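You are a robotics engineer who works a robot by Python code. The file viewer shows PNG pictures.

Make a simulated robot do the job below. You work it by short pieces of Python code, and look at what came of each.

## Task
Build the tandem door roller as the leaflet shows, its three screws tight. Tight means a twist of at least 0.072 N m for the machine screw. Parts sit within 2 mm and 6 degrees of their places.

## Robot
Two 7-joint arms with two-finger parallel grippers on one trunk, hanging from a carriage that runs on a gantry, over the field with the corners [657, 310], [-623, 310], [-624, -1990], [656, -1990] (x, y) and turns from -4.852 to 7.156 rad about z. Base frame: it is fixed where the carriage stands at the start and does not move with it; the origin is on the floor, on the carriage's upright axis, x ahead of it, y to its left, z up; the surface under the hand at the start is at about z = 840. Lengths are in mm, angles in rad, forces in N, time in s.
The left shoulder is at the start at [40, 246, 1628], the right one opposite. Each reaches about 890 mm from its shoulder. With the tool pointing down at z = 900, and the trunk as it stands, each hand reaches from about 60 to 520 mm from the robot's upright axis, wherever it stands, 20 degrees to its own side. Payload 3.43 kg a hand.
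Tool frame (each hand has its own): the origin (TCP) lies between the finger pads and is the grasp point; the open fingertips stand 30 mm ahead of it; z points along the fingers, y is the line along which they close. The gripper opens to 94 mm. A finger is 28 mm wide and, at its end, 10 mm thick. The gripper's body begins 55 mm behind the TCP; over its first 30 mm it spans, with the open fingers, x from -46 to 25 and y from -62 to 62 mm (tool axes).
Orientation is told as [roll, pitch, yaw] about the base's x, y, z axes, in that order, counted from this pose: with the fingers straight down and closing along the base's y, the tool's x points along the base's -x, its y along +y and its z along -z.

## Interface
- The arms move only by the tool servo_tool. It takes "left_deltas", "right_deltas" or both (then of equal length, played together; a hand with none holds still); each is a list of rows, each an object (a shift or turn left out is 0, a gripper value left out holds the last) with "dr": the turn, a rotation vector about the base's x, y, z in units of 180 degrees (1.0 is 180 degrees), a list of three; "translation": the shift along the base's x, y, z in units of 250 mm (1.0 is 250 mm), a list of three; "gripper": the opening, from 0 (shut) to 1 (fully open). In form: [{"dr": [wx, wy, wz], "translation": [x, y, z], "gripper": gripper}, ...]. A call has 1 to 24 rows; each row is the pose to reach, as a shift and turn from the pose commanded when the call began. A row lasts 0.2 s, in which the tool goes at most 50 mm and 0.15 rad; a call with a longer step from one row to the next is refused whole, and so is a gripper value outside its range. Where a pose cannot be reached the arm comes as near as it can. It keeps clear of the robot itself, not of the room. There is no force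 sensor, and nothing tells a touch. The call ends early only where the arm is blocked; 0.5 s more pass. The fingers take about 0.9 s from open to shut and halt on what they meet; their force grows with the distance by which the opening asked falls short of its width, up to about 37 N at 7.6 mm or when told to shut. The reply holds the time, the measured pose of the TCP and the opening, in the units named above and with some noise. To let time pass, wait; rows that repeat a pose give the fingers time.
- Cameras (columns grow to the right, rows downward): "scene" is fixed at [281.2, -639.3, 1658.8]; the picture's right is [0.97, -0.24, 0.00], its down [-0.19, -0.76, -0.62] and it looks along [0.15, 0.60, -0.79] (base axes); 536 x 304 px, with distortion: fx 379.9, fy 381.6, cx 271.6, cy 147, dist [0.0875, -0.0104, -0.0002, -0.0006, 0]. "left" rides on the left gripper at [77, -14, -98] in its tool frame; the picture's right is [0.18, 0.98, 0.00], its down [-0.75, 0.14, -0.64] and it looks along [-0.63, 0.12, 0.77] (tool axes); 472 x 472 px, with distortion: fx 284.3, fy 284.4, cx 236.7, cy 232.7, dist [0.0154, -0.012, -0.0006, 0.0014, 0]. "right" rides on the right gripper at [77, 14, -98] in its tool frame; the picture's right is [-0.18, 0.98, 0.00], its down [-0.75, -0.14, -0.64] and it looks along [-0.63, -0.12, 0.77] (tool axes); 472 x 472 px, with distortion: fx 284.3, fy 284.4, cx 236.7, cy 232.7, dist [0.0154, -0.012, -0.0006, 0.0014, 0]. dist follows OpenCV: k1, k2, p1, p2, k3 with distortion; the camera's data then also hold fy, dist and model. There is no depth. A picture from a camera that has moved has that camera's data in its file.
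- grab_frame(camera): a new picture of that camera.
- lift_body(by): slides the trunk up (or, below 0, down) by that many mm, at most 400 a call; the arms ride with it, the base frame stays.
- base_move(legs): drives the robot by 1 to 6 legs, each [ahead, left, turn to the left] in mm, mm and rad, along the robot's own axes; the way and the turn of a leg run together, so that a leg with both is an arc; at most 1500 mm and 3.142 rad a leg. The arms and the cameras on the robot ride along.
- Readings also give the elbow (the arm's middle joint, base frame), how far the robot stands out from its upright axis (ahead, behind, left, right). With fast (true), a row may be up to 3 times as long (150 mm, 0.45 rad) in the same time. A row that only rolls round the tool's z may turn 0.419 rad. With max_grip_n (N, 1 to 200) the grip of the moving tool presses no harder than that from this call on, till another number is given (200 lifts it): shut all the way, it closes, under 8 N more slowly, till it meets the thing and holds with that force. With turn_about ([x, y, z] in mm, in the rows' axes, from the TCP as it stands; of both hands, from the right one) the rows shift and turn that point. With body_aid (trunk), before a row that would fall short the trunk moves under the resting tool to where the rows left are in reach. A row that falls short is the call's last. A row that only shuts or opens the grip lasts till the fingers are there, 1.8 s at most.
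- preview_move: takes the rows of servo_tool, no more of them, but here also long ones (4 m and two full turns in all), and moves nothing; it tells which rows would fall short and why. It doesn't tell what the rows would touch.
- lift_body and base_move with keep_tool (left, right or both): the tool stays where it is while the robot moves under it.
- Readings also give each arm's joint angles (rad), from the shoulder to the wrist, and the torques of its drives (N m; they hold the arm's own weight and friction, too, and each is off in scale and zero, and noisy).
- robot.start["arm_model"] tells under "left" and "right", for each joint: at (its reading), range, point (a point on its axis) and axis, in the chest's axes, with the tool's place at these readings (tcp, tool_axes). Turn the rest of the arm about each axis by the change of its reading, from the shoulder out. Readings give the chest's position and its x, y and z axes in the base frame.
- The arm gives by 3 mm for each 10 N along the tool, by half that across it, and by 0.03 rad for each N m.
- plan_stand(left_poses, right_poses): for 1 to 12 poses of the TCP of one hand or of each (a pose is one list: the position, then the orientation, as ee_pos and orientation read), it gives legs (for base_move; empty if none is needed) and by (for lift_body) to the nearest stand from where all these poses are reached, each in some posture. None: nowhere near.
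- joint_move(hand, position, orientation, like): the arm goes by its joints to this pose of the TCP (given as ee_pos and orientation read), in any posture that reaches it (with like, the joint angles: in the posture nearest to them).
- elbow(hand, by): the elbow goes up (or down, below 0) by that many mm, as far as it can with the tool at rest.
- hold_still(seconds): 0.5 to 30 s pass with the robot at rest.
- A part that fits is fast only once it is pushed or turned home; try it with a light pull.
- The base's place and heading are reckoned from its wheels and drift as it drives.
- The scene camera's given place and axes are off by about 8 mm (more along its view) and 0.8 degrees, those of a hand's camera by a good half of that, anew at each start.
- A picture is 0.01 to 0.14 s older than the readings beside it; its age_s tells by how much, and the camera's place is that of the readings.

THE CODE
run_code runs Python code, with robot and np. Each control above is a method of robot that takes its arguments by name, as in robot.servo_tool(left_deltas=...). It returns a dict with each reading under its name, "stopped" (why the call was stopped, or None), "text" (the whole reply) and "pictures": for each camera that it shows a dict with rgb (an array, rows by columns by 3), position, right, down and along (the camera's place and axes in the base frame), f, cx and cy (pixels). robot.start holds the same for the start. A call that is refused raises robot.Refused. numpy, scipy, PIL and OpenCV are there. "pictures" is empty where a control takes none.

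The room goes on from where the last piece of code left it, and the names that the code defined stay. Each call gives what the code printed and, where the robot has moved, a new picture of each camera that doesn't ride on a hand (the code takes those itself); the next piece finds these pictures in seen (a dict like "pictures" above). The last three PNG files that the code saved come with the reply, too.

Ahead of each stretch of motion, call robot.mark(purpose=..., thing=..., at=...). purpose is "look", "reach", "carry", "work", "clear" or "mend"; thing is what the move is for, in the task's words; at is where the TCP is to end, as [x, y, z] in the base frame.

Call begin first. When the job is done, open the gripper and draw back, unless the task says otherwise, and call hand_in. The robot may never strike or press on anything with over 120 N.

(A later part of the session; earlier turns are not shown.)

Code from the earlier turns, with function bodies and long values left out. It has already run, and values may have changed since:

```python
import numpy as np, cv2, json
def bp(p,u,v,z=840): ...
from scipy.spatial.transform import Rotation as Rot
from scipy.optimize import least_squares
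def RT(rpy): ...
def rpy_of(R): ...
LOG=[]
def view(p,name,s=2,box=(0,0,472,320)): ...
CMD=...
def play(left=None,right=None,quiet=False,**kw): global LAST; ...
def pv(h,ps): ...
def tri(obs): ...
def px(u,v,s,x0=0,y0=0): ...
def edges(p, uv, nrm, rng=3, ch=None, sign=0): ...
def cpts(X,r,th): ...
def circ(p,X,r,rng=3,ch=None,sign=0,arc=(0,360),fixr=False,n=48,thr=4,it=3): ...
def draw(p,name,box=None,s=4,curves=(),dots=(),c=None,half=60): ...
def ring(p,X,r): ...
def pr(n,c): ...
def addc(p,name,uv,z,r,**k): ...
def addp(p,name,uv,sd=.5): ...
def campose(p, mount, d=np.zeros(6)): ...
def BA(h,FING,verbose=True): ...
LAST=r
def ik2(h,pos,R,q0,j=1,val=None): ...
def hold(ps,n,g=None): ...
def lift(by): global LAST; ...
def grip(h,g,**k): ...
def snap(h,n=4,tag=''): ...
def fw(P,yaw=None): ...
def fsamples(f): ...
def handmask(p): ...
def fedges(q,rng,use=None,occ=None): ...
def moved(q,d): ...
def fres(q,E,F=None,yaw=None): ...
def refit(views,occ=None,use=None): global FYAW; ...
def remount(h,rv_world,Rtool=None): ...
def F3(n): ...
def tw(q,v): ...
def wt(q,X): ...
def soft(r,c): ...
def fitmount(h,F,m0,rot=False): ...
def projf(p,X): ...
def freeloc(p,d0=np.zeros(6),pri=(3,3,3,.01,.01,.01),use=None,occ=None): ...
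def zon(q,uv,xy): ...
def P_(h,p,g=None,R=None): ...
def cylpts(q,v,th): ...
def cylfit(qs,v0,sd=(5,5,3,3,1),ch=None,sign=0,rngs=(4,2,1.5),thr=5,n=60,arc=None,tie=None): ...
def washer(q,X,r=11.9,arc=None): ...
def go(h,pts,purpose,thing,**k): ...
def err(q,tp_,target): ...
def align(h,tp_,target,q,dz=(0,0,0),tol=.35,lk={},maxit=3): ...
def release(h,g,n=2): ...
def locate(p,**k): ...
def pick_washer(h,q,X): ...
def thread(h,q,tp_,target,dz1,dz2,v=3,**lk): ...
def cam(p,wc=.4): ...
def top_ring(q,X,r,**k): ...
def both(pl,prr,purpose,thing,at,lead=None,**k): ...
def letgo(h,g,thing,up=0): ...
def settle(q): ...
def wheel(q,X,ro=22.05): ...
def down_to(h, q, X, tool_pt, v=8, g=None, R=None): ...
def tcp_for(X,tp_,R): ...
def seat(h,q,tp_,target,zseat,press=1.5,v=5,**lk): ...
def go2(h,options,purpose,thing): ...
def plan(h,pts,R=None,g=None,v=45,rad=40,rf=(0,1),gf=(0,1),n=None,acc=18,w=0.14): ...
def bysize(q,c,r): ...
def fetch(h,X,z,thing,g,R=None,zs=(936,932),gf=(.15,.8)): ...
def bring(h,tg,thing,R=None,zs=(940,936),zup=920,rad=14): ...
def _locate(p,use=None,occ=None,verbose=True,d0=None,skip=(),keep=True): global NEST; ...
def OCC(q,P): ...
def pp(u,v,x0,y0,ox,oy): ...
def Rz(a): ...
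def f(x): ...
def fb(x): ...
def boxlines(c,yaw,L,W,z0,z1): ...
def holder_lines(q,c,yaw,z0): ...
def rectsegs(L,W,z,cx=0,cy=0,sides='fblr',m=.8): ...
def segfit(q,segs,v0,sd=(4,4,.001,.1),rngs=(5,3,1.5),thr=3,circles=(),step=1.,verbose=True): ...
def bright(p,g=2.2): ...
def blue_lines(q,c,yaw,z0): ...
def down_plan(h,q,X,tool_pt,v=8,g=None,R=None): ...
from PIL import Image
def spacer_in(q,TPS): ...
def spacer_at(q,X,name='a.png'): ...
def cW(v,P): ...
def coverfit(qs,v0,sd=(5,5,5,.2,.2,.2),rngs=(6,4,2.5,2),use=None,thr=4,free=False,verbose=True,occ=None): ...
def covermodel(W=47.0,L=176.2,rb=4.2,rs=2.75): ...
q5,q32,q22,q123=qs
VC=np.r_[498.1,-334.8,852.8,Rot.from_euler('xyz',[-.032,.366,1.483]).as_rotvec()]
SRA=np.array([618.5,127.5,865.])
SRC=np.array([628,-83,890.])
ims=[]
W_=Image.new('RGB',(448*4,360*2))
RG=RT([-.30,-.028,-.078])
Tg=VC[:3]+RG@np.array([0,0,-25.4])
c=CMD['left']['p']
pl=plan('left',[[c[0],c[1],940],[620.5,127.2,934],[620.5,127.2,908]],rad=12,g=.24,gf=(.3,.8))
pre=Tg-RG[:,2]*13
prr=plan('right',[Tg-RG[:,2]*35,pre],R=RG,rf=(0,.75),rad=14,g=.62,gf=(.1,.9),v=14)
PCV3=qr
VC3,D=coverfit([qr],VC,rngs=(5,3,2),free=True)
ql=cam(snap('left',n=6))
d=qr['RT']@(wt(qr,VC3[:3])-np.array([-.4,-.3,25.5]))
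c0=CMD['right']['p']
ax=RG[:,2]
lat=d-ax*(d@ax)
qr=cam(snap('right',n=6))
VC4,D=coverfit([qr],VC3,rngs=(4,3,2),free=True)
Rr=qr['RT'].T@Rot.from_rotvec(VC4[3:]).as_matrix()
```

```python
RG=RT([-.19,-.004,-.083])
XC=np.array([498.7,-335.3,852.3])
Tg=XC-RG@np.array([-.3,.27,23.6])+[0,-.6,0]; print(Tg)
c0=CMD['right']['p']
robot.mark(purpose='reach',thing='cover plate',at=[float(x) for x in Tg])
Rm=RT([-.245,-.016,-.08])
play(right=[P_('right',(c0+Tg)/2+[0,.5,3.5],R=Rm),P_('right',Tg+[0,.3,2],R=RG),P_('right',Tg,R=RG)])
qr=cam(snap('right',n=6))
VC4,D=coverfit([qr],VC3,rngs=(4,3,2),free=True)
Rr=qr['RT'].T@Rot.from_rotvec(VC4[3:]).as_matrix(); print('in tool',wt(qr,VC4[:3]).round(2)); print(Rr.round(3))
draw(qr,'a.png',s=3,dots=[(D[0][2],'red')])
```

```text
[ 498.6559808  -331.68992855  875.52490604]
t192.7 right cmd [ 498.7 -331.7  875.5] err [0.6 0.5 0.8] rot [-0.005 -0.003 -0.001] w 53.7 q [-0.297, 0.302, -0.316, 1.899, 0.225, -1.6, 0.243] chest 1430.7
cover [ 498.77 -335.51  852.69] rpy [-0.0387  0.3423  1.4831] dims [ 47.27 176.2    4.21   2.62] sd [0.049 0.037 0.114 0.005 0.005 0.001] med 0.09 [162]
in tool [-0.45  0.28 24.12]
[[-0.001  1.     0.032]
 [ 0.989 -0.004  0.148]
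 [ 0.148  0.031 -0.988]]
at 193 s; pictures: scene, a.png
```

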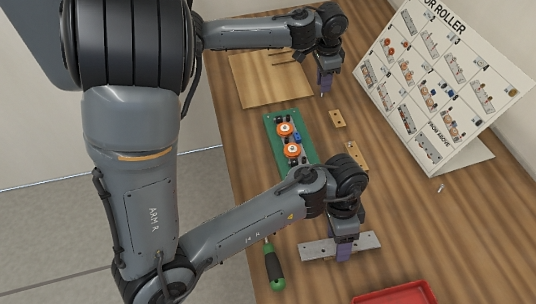

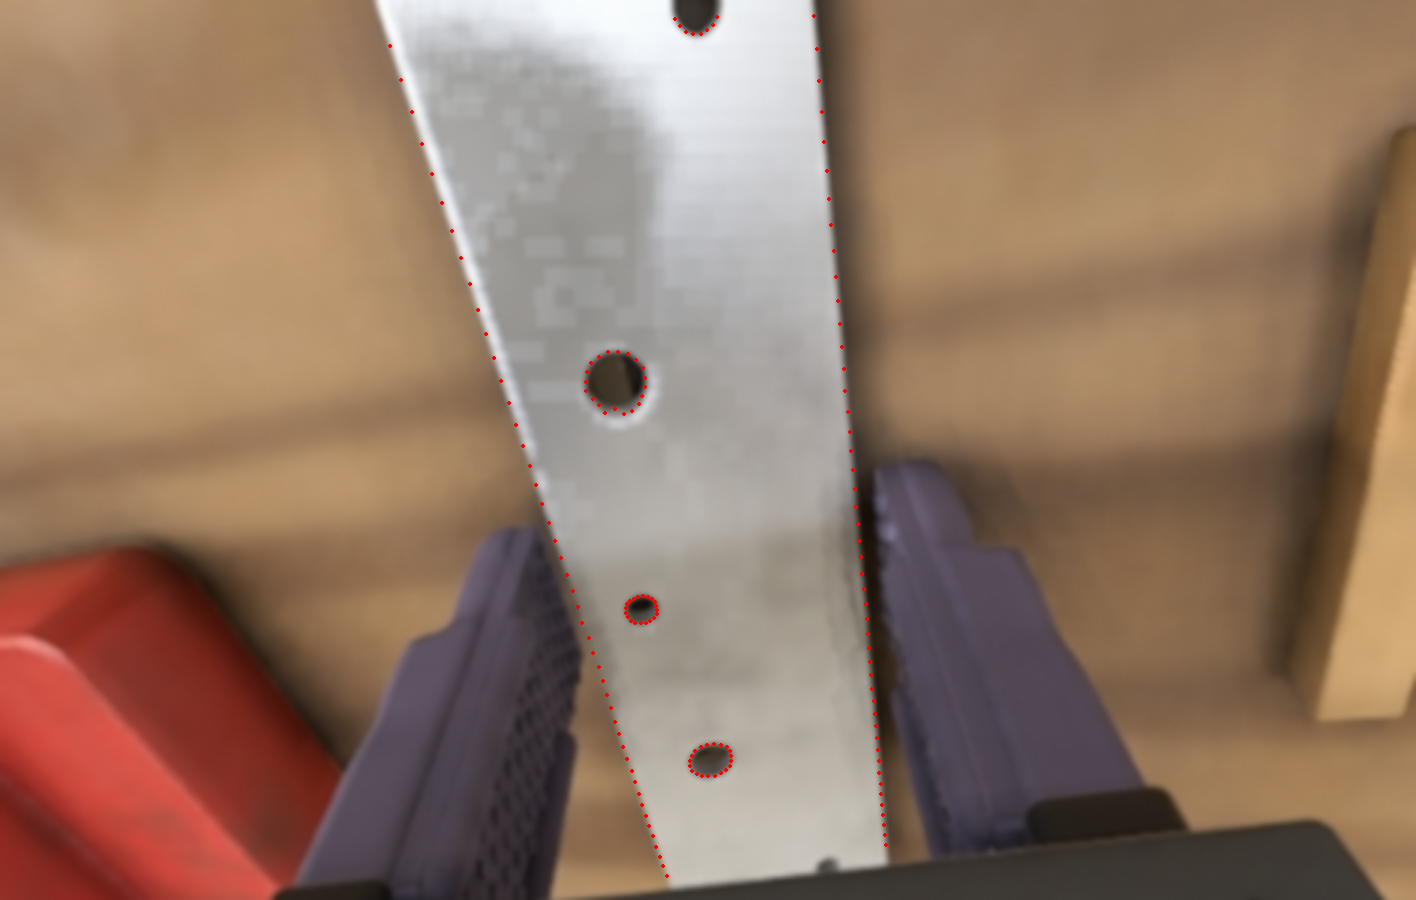

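```python
grip('right',0,max_grip_n=22)
qr=cam(snap('right',n=6))
def cover_in(q,VT,name=None,rngs=(4,3,2),use=None):
    v0=np.r_[tw(q,VT[0]),Rot.from_matrix(q['RT']@VT[1]).as_rotvec()]
    v,D=coverfit([q],v0,rngs=rngs,free=True,use=use)
    t=wt(q,v[:3]); Rr=q['RT'].T@Rot.from_rotvec(v[3:]).as_matrix()
    print('in tool',t.round(2),'w-slope',Rr[2,0].round(4),'u-slope',Rr[2,1].round(4),'yaw',Rr[1,1].round(4))
    if name: draw(q,name,s=3,dots=[(D[0][2],'red')])
    return (t,Rr),v
VT=(wt(qr,VC4[:3]),Rr)
VT,v=cover_in(qr,VT,'a.png')
```

```text
t193.8 right cmd [ 498.7 -331.7  875.5] err [-0.1  0.1 -0.1] rot [ 0.001 -0.001  0.   ] w 46.6 q [-0.297, 0.295, -0.307, 1.895, 0.223, -1.599, 0.236] chest 1430.7
cover [ 497.95 -335.4   852.83] rpy [-0.034   0.3621  1.481 ] dims [ 47.28 176.2    4.2    2.66] sd [0.048 0.034 0.102 0.005 0.005 0.001] med 0.08 [131]
in tool [-1.000e-01 -1.000e-02  2.327e+01] w-slope 0.1731 u-slope 0.0289 yaw -0.0004
at 194 s; pictures: scene, a.png
```

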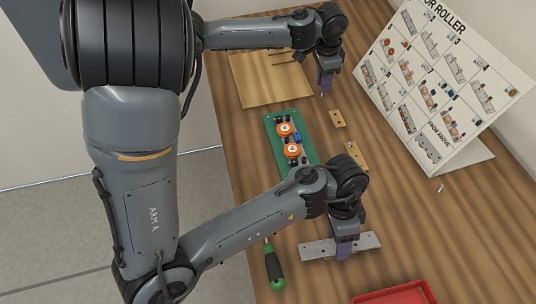

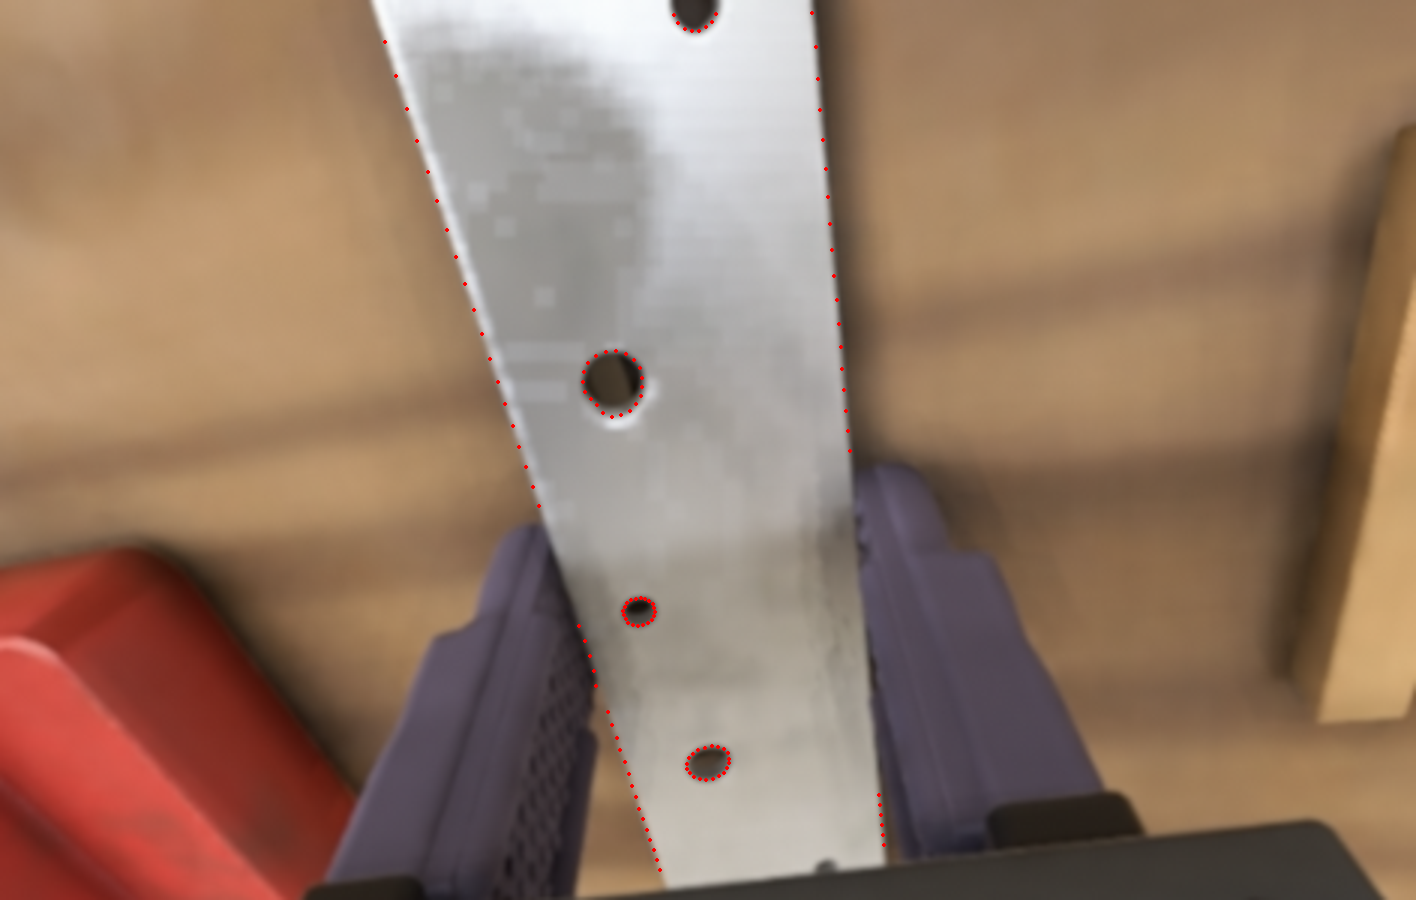

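```python
RF=VT[1].T; print(rpy_of(RF))
RL=Rz(1.481)@RF
Tl=np.array([497,-330,885.])-RL@VT[0]
c0=CMD['right']['p']
go('right',[c0+[0,0,10],Tl],'carry','cover plate',R=RL,rf=(.15,1),v=12,rad=6,w=.12)
qr=cam(snap('right',n=6))
VT,v=cover_in(qr,VT,'a.png')
RF=VT[1].T
Th=np.array([476.1,-40.7,905.])-RF@VT[0]; print(Th)
c0=CMD['right']['p']
for z in (945,940):
    pts=[[c0[0],c0[1]+25,z],[Th[0],Th[1]-10,z],Th]
    print(pv('right',plan('right',pts,R=RF,rf=(.08,.85),rad=25,v=35)))
```

```text
[ 0.17415672  0.02857693 -1.56614477]
t196.3 right cmd [ 497.2 -334.1  907.9] err [-0.5  0.9  0.5] rot [-0.002  0.001  0.001] w 16.6 q [-0.304, -0.164, 0.154, 1.979, 0.417, -1.714, -0.529] chest 1430.3
cover [ 498.71 -330.22  878.87] rpy [-0.0638 -0.1312  1.5199] dims [ 46.82 176.2    3.75   2.65] sd [0.351 0.182 1.009 0.078 0.072 0.004] med 0.33 [33]
in tool [-2.71 -1.63 29.39] w-slope 0.0412 u-slope 0.0869 yaw -0.0401
[476.61161997 -40.61999819 934.55027943]
right hand would fall short: row 2 (row 2: the arm would meet the robot's body; short by 10.0 mm and 0.017 rad; another posture of the arm reaches the last pose; with body_aid the robot looks for a place from which the rows are in reach)
every row is in reach
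at 197 s; pictures: scene, a.png
```

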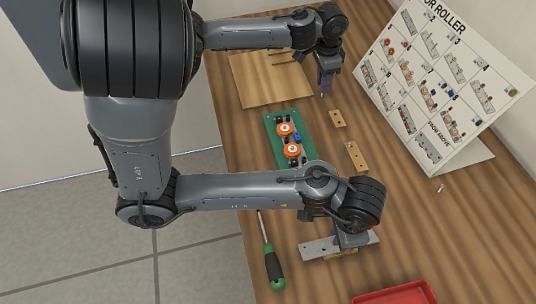

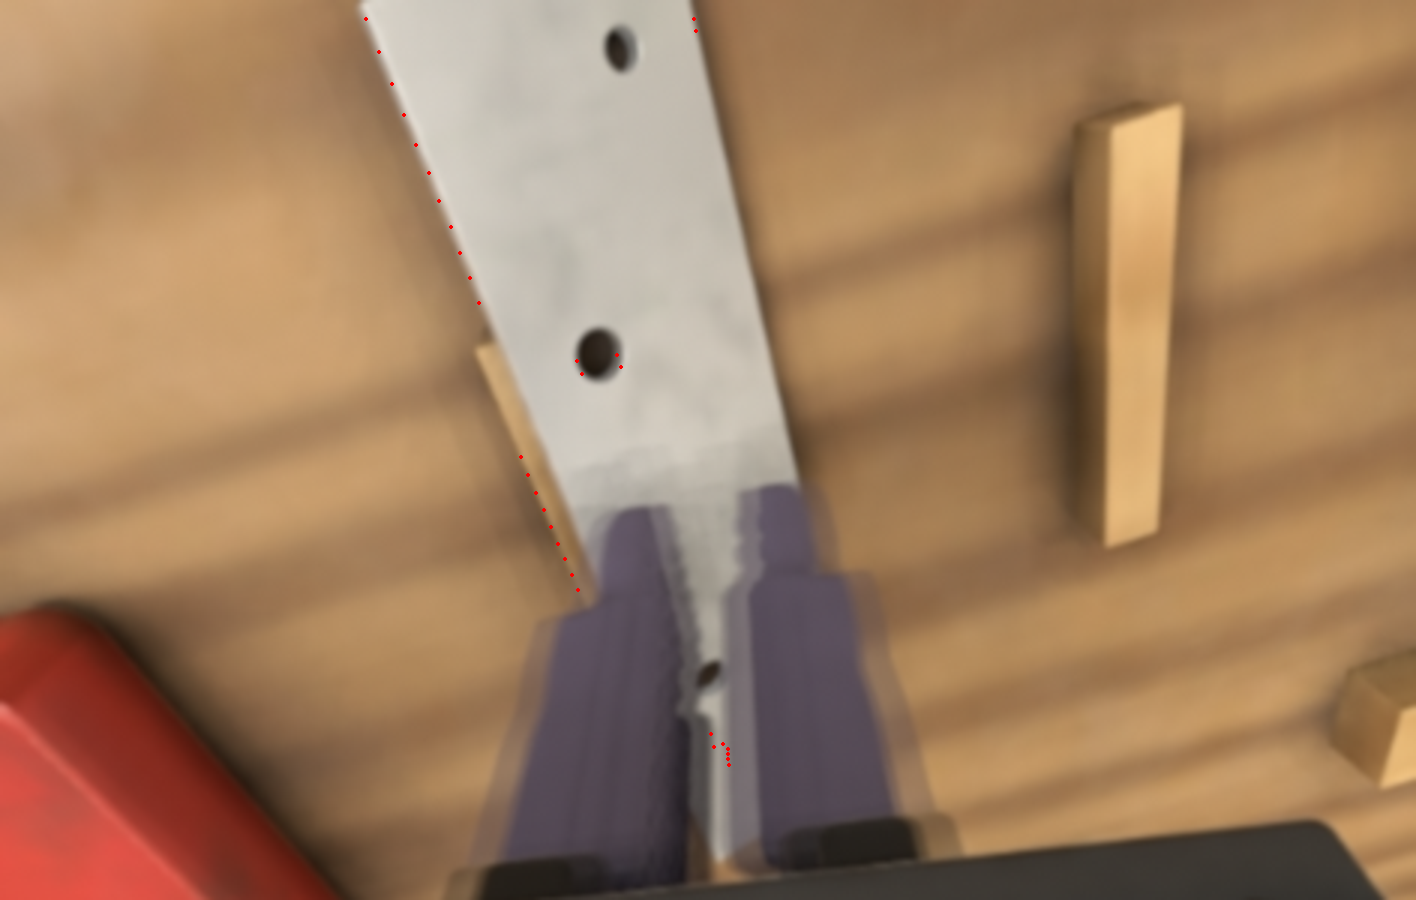

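```python
qr=cam(snap('right',n=6)); view(qr,'b.png',s=3); print(LAST['right_gripper_width'])
obs=[(px(598,353,3),(-8.5,36.05)),(px(620,48,3),(10.53,74.2))]
U=np.array([o[0] for o in obs]); PP=np.array([[*o[1],0] for o in obs])
so=least_squares(lambda v:np.r_[(projf(qr,cW(v,PP))-U).ravel(),(v-VC)/np.array([10,10,3,.1,.1,.1])],VC); print(so.x,so.fun.round(2))
VC5,D=coverfit([qr],so.x,rngs=(8,5,3,2))
P,_,_=covermodel()
draw(qr,'a.png',s=3,dots=[(D[0][2],'red'),(projf(qr,cW(VC5,P)),'cyan')])
print(cW(VC5,np.array([[-23.5,0,0],[23.5,0,0],[23.5,88,0],[23.5,-88,0]])).round(2))
s=robot.grab_frame(camera='scene')['pictures']['scene']
Image.fromarray(s['rgb'][205:285,280:400]).resize((1200,800),Image.BICUBIC).save('c.png')
```

```text
16.6
[ 4.99205273e+02 -3.29028812e+02  8.52497653e+02 -3.37674290e-01
  2.69267467e-01  1.53364574e+00] [-0.15  0.06  0.11 -0.04  0.11  0.58 -0.1  -0.41 -0.04  0.63]
cover [ 499.73 -328.88  850.76] rpy [-1.3000e-03  3.4660e-01  1.5709e+00] dims [ 47.   176.2    4.2    2.57] sd [0.047 0.047 0.243 0.004 0.005 0.001] med 0.13 [95]
[[ 499.73 -350.98  858.74]
 [ 499.72 -306.78  842.78]
 [ 411.72 -306.83  842.67]
 [ 587.72 -306.73  842.88]]
at 197 s; pictures: b.png, a.png, c.png
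```

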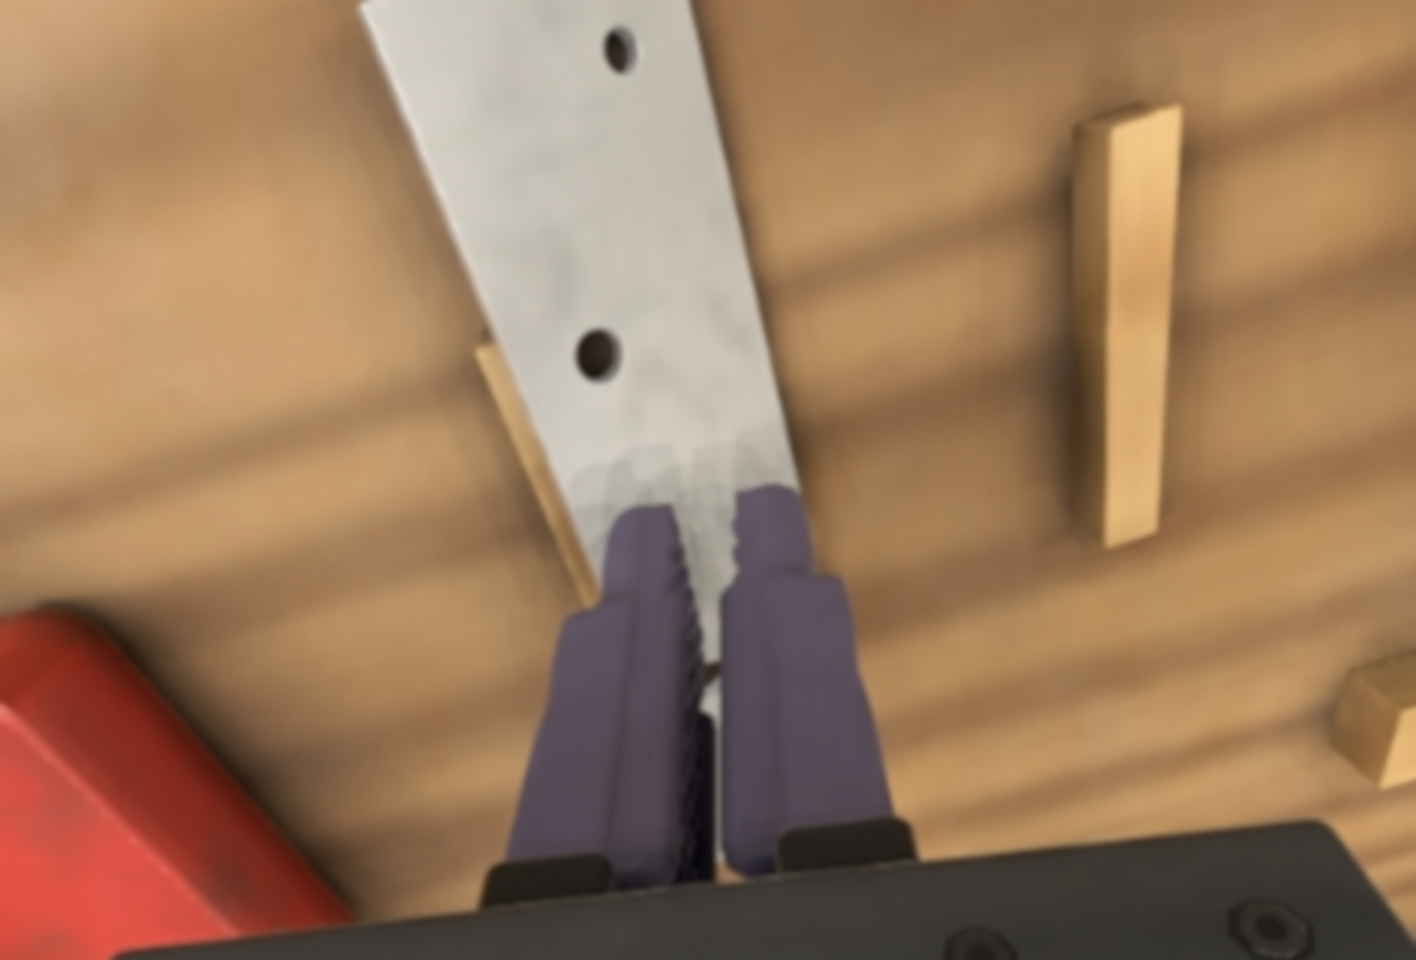

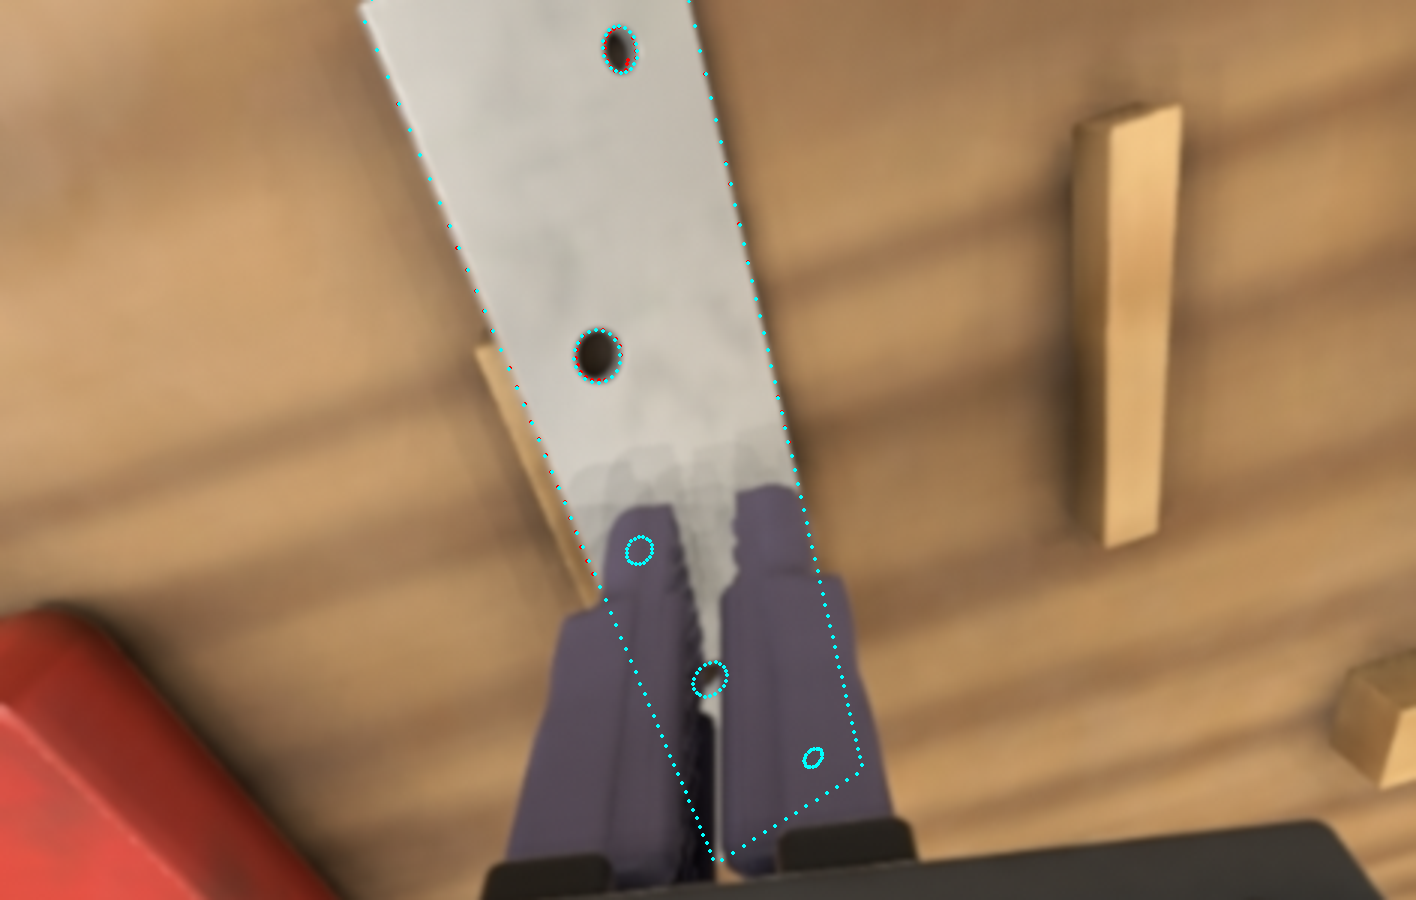

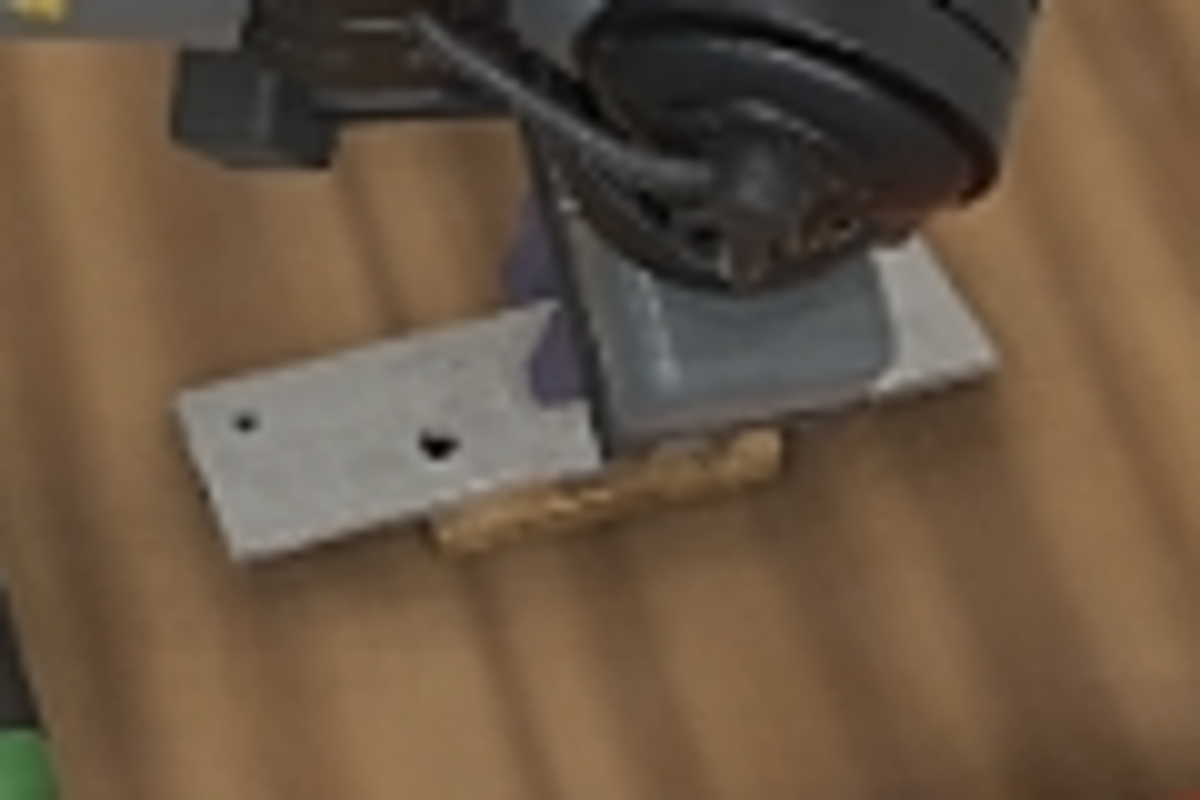

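```python
qa=qr; qb=PCV3
print('other stick top, near-left',*tri([(qa,*px(1111,126,3)),(qb,*px(1372,172,3)),(q123,*px(1176,192,3))]))
print('other stick top, far-left',*tri([(qa,*px(1106,547,3)),(qb,*px(1269,708,3)),(q123,*px(1123,573,3))]))
print('other stick top, far-right',*tri([(qa,*px(1158,531,3)),(qb,*px(1356,708,3)),(q123,*px(1173,564,3))]))
def stickfit(q,y0,name):
    # rectangle of the top face and the foot of the near side
    for z in (852.5,853.5,854.5):
        print(z,[bp(q,*px(u,v,3),z).round(1)[:2] for u,v in y0])
stickfit(qa,[(1111,126),(1182,103),(1106,547),(1158,531)],'')
print('foot',bp(qa,*px(1076,127,3),838.5).round(1),bp(qa,*px(1076,480,3),838.5).round(1))
stickfit(qa,[(476,347),(586,605)],'')
print('tray',[bp(qa,*px(u,v,3),z).round(1) for u,v,z in ((60,603,838.5),(350,915,838.5),(2,706,865),(225,915,865))])
VC5,D=coverfit([qa],VC5,rngs=(3,2),free=True)
print(cW(VC5,np.array([[-23.5,0,0],[23.5,0,0]])).round(2))
draw(bright(qa,1.2),'a.png',s=12,box=(170,0,250,140))
```

```text
other stick top, near-left [ 455.97153033 -247.6115859   855.22510396] [0.5, 0.3, 0.3]
other stick top, far-left [ 534.35174396 -246.78145866  854.63819256] [0.5, 0.2, 0.6]
other stick top, far-right [ 534.71641838 -235.15589761  853.96808971] [0.2, 0.1, 0.2]
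852.5 [array([ 456.1, -246.5]), array([ 456.3, -234.7]), array([ 535.4, -246. ]), array([ 535.6, -234.4])]
853.5 [array([ 455.9, -247. ]), array([ 456. , -235.4]), array([ 534.7, -246.5]), array([ 534.9, -235. ])]
854.5 [array([ 455.6, -247.6]), array([ 455.8, -236. ]), array([ 533.9, -247.1]), array([ 534.2, -235.7])]
foot [ 457.3 -245.2  838.5] [ 525.4 -245.5  838.5]
852.5 [array([ 456.3, -355.6]), array([ 508.9, -355.9])]
853.5 [array([ 456.1, -355.4]), array([ 508.4, -355.8])]
854.5 [array([ 455.8, -355.3]), array([ 507.8, -355.6])]
tray [array([ 479.1, -456.1,  838.5]), array([ 585.8, -453.4,  838.5]), array([ 484.6, -459. ,  865. ]), array([ 548.5, -457.7,  865. ])]
cover [ 499.75 -328.79  850.2 ] rpy [-0.0065  0.3867  1.5679] dims [ 48.04 176.2    4.11   2.59] sd [0.044 0.042 0.236 0.006 0.006 0.001] med 0.11 [96]
[[ 499.69 -350.56  859.06]
 [ 499.81 -307.03  841.33]]
at 197 s; pictures: a.png
```

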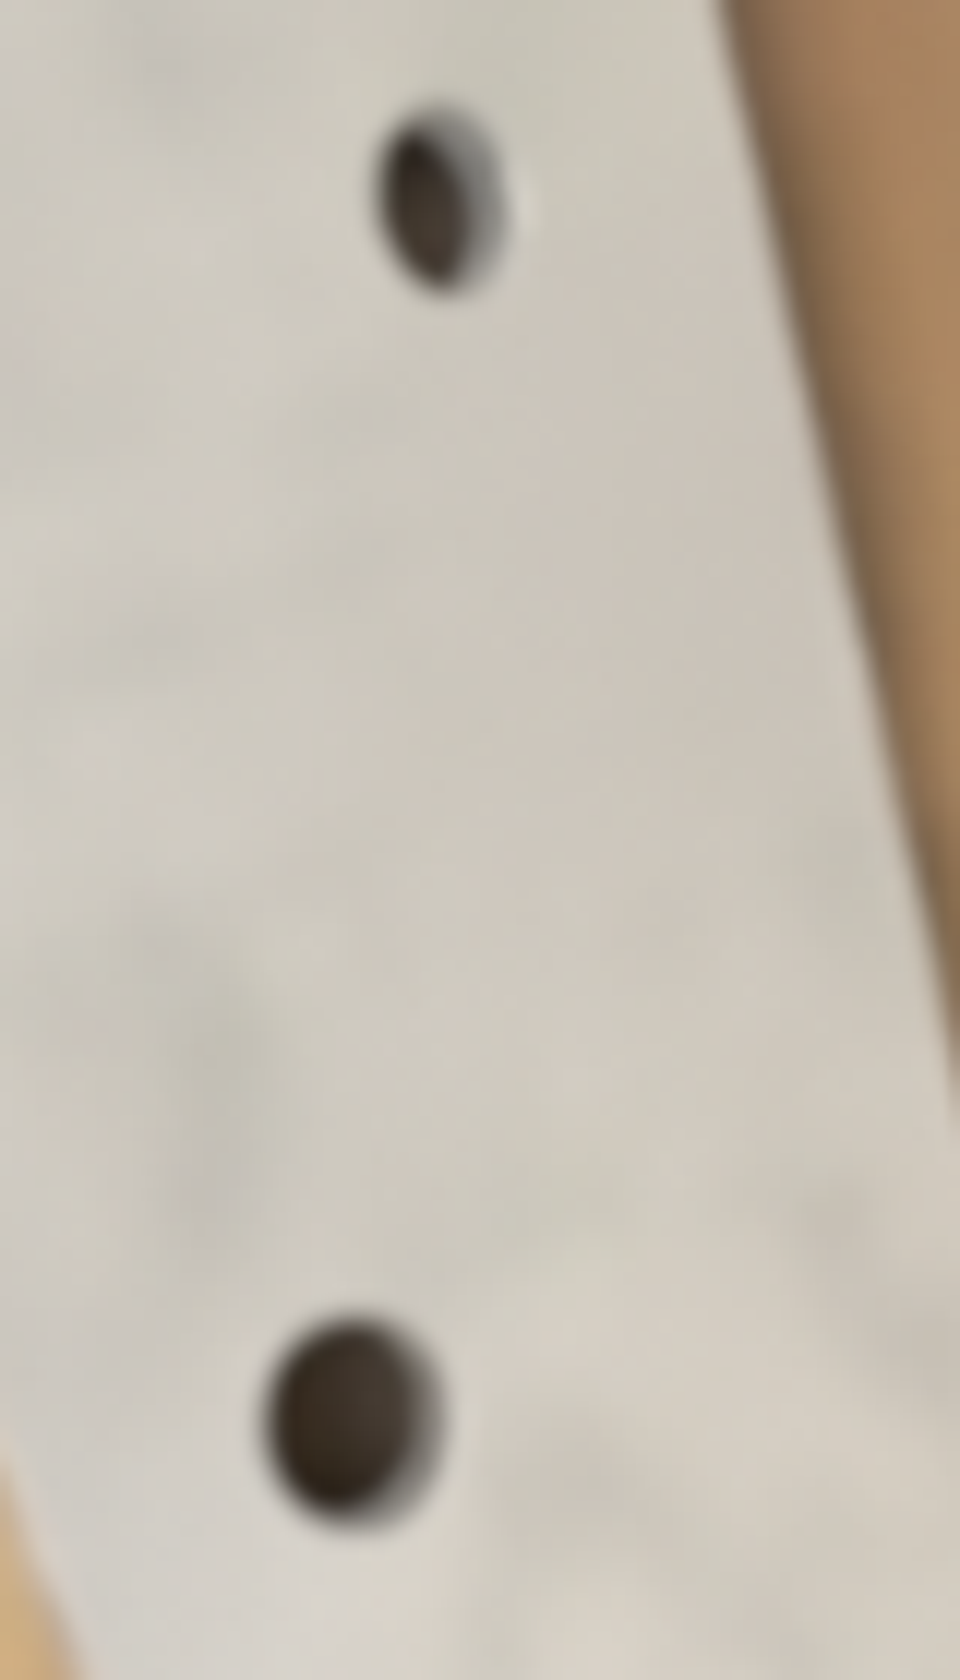

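```python
RP=RT([-.012,0,0])
c0=CMD['right']['p']
go('right',[[499,-333,893],[499,-333,872]],'mend','cover plate',R=RP,rf=(0,.4),g=.64,gf=(0,.1),v=7,rad=5,w=.1)
qr=cam(snap('right',n=4))
VC6,D=coverfit([qr],VC5,rngs=(4,3,2),free=True); print(wt(qr,cW(VC6,np.array([[23.5,0,0],[-23.5,0,0]]))[0]))
draw(qr,'a.png',s=3,dots=[(D[0][2],'red')])
```

```text
t198.4 right cmd [ 499. -333.  872.] err [-0.1  0.4 -0.5] rot [0.002 0.005 0.001] w 60.3 q [-0.34, 0.026, -0.061, 1.892, 0.407, -1.555, -0.346] chest 1430.3
cover [ 500.48 -328.86  850.61] rpy [-0.0066  0.3759  1.5692] dims [ 47.64 176.2    4.18   2.67] sd [0.048 0.019 0.09  0.003 0.003 0.001] med 0.08 [165]
[-2.49553317 25.80983417 29.69218428]
at 198 s; pictures: scene, a.png
```

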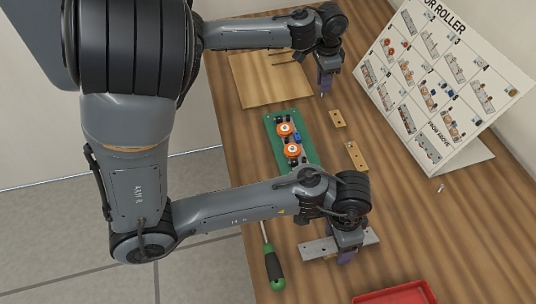

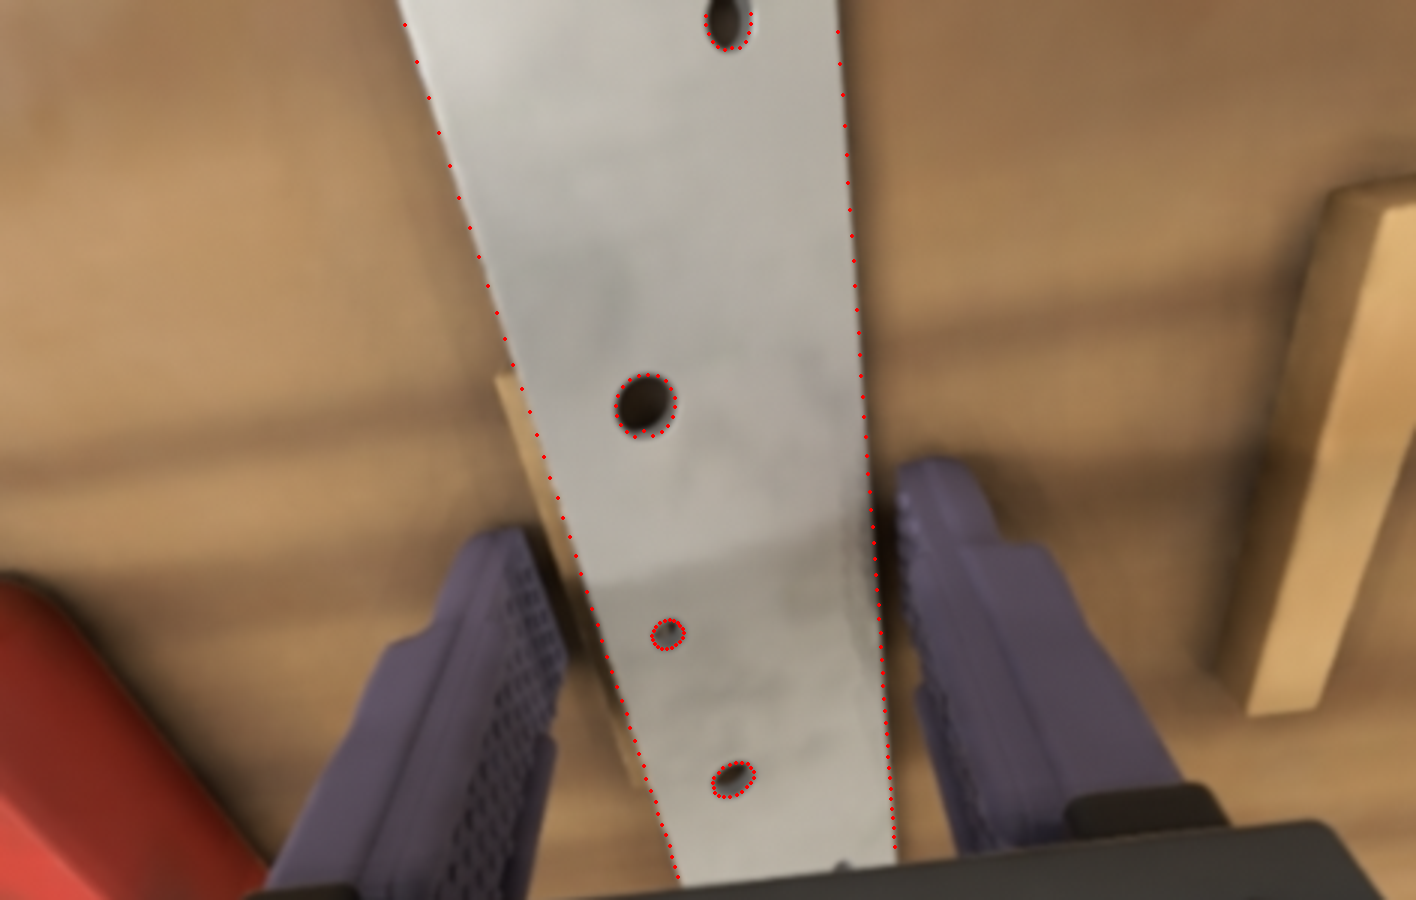

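```python
go('right',[[499.5,-334,869.2],[499.5,-347.5,869.2]],'mend','cover plate',v=3,rad=1)
qr=cam(snap('right',n=4)); view(qr,'b.png',s=3)
def lean(yface,zlow=838.5,x=500.):
    th=.4
    for i in range(20):
        h=yface-3*np.sin(th)+343.7; th=np.arctan2(853.6-zlow,h)
    R=Rot.from_euler('xyz',[0,th,np.pi/2]); c=np.array([x,yface,zlow+3*np.cos(th)])-R.apply([23.5,0,0]); return np.r_[c,R.as_rotvec()]
v0=lean(tw(qr,[0,30,30])[1]); print(v0)
VC7,D=coverfit([qr],v0,rngs=(7,4,3,2),free=True); print(wt(qr,cW(VC7,np.array([[23.5,0,0],[-23.5,0,0]]))[0]))
draw(qr,'a.png',s=3,dots=[(D[0][2],'red')])
```

```text
t200.1 right cmd [ 499.5 -347.5  869.2] err [0.4 4.1 0.6] rot [0.012 0.004 0.002] w 60.8 q [-0.335, -0.007, 0.002, 1.883, 0.382, -1.55, -0.394] chest 1430.3
[ 5.00000000e+02 -3.35764375e+02  8.52596050e+02 -3.99996549e-01
  3.99996549e-01  1.53353367e+00]
cover [ 500.43 -336.42  851.76] rpy [0.0018 0.4805 1.5732] dims [ 48.28 176.2    4.24   2.67] sd [0.061 0.018 0.096 0.003 0.003 0.001] med 0.1 [144]
[-0.96085683 29.67063538 28.36508777]
at 200 s; pictures: scene, b.png, a.png
```

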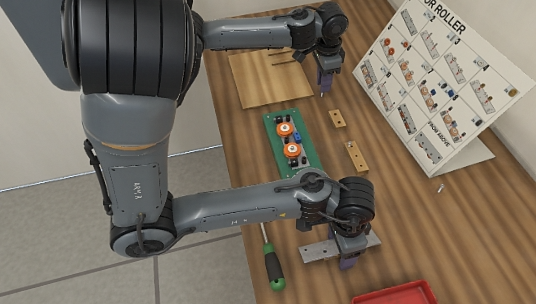

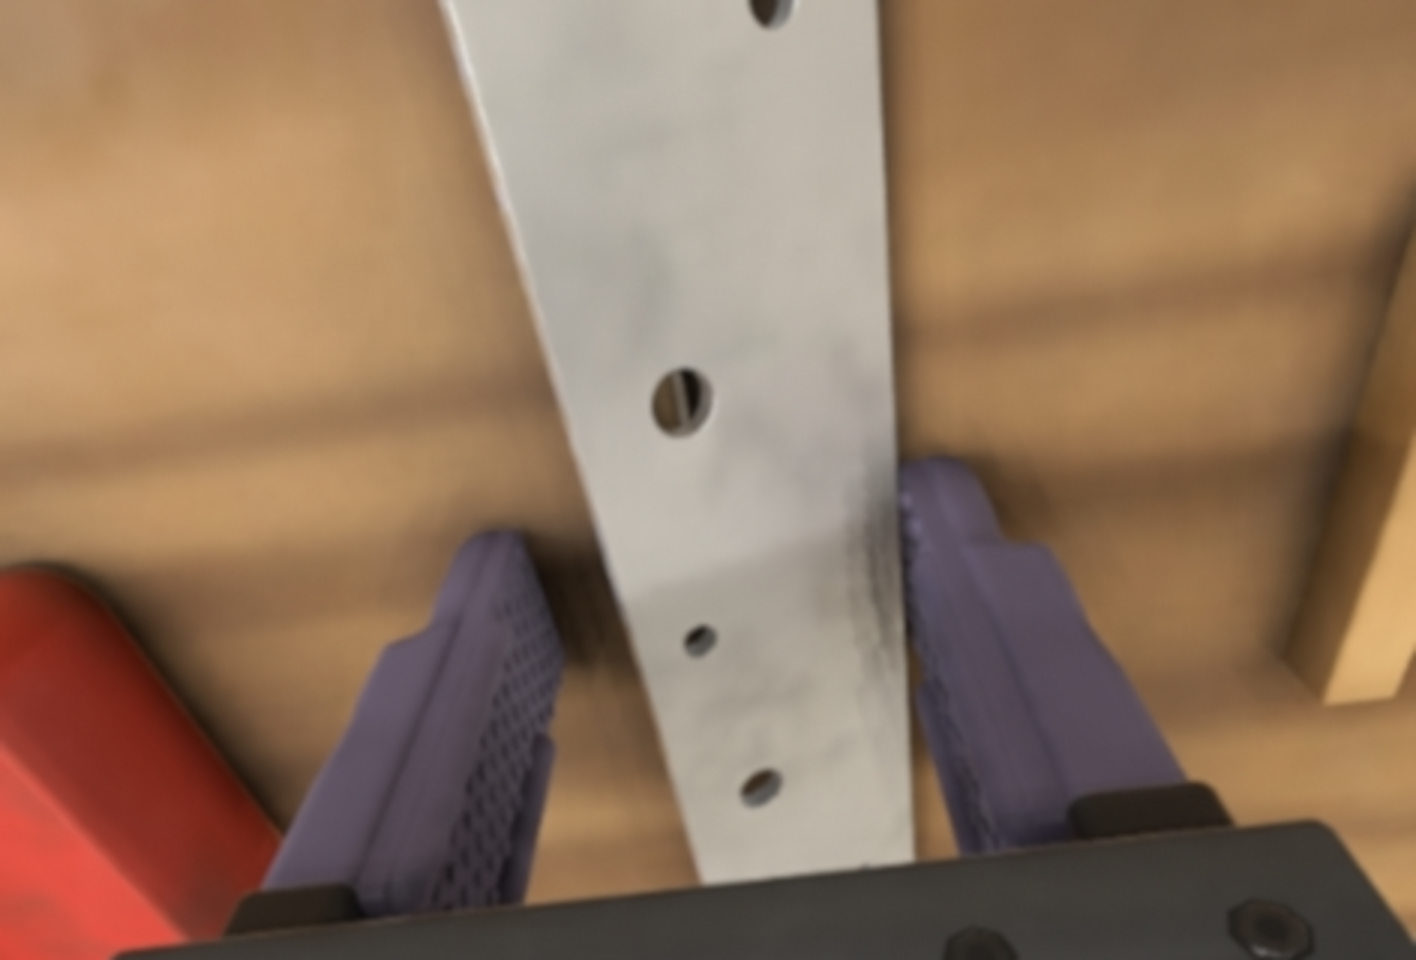

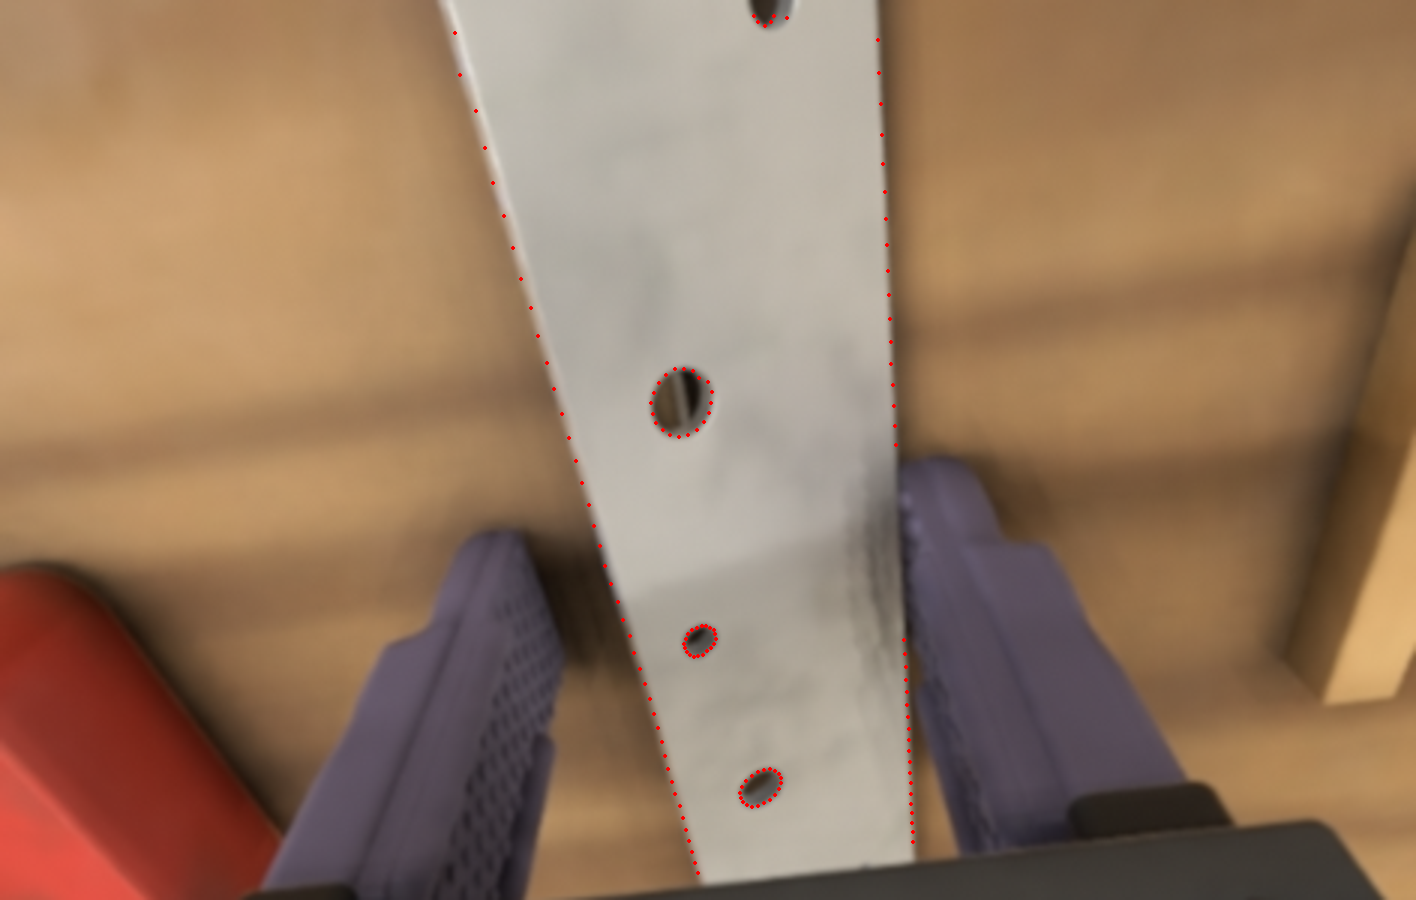

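```python
go('right',[[499.5,-349.3,872.3],[499.5,-353.8,877.5],[499.5,-357,885]],'mend','cover plate',v=2.2,rad=2)
qr=cam(snap('right',n=4)); view(qr,'b.png',s=3)
s=robot.grab_frame(camera='scene')['pictures']['scene']
Image.fromarray(s['rgb'][205:285,280:400]).resize((1200,800),Image.BICUBIC).save('c.png')
```

```text
t202.2 right cmd [ 499.5 -357.   885. ] err [0.1 0.3 0.4] rot [0.002 0.004 0.002] w 60.0 q [-0.34, 0.014, 0.016, 1.925, 0.382, -1.592, -0.396] chest 1430.3
at 202 s; pictures: scene, b.png, c.png
```

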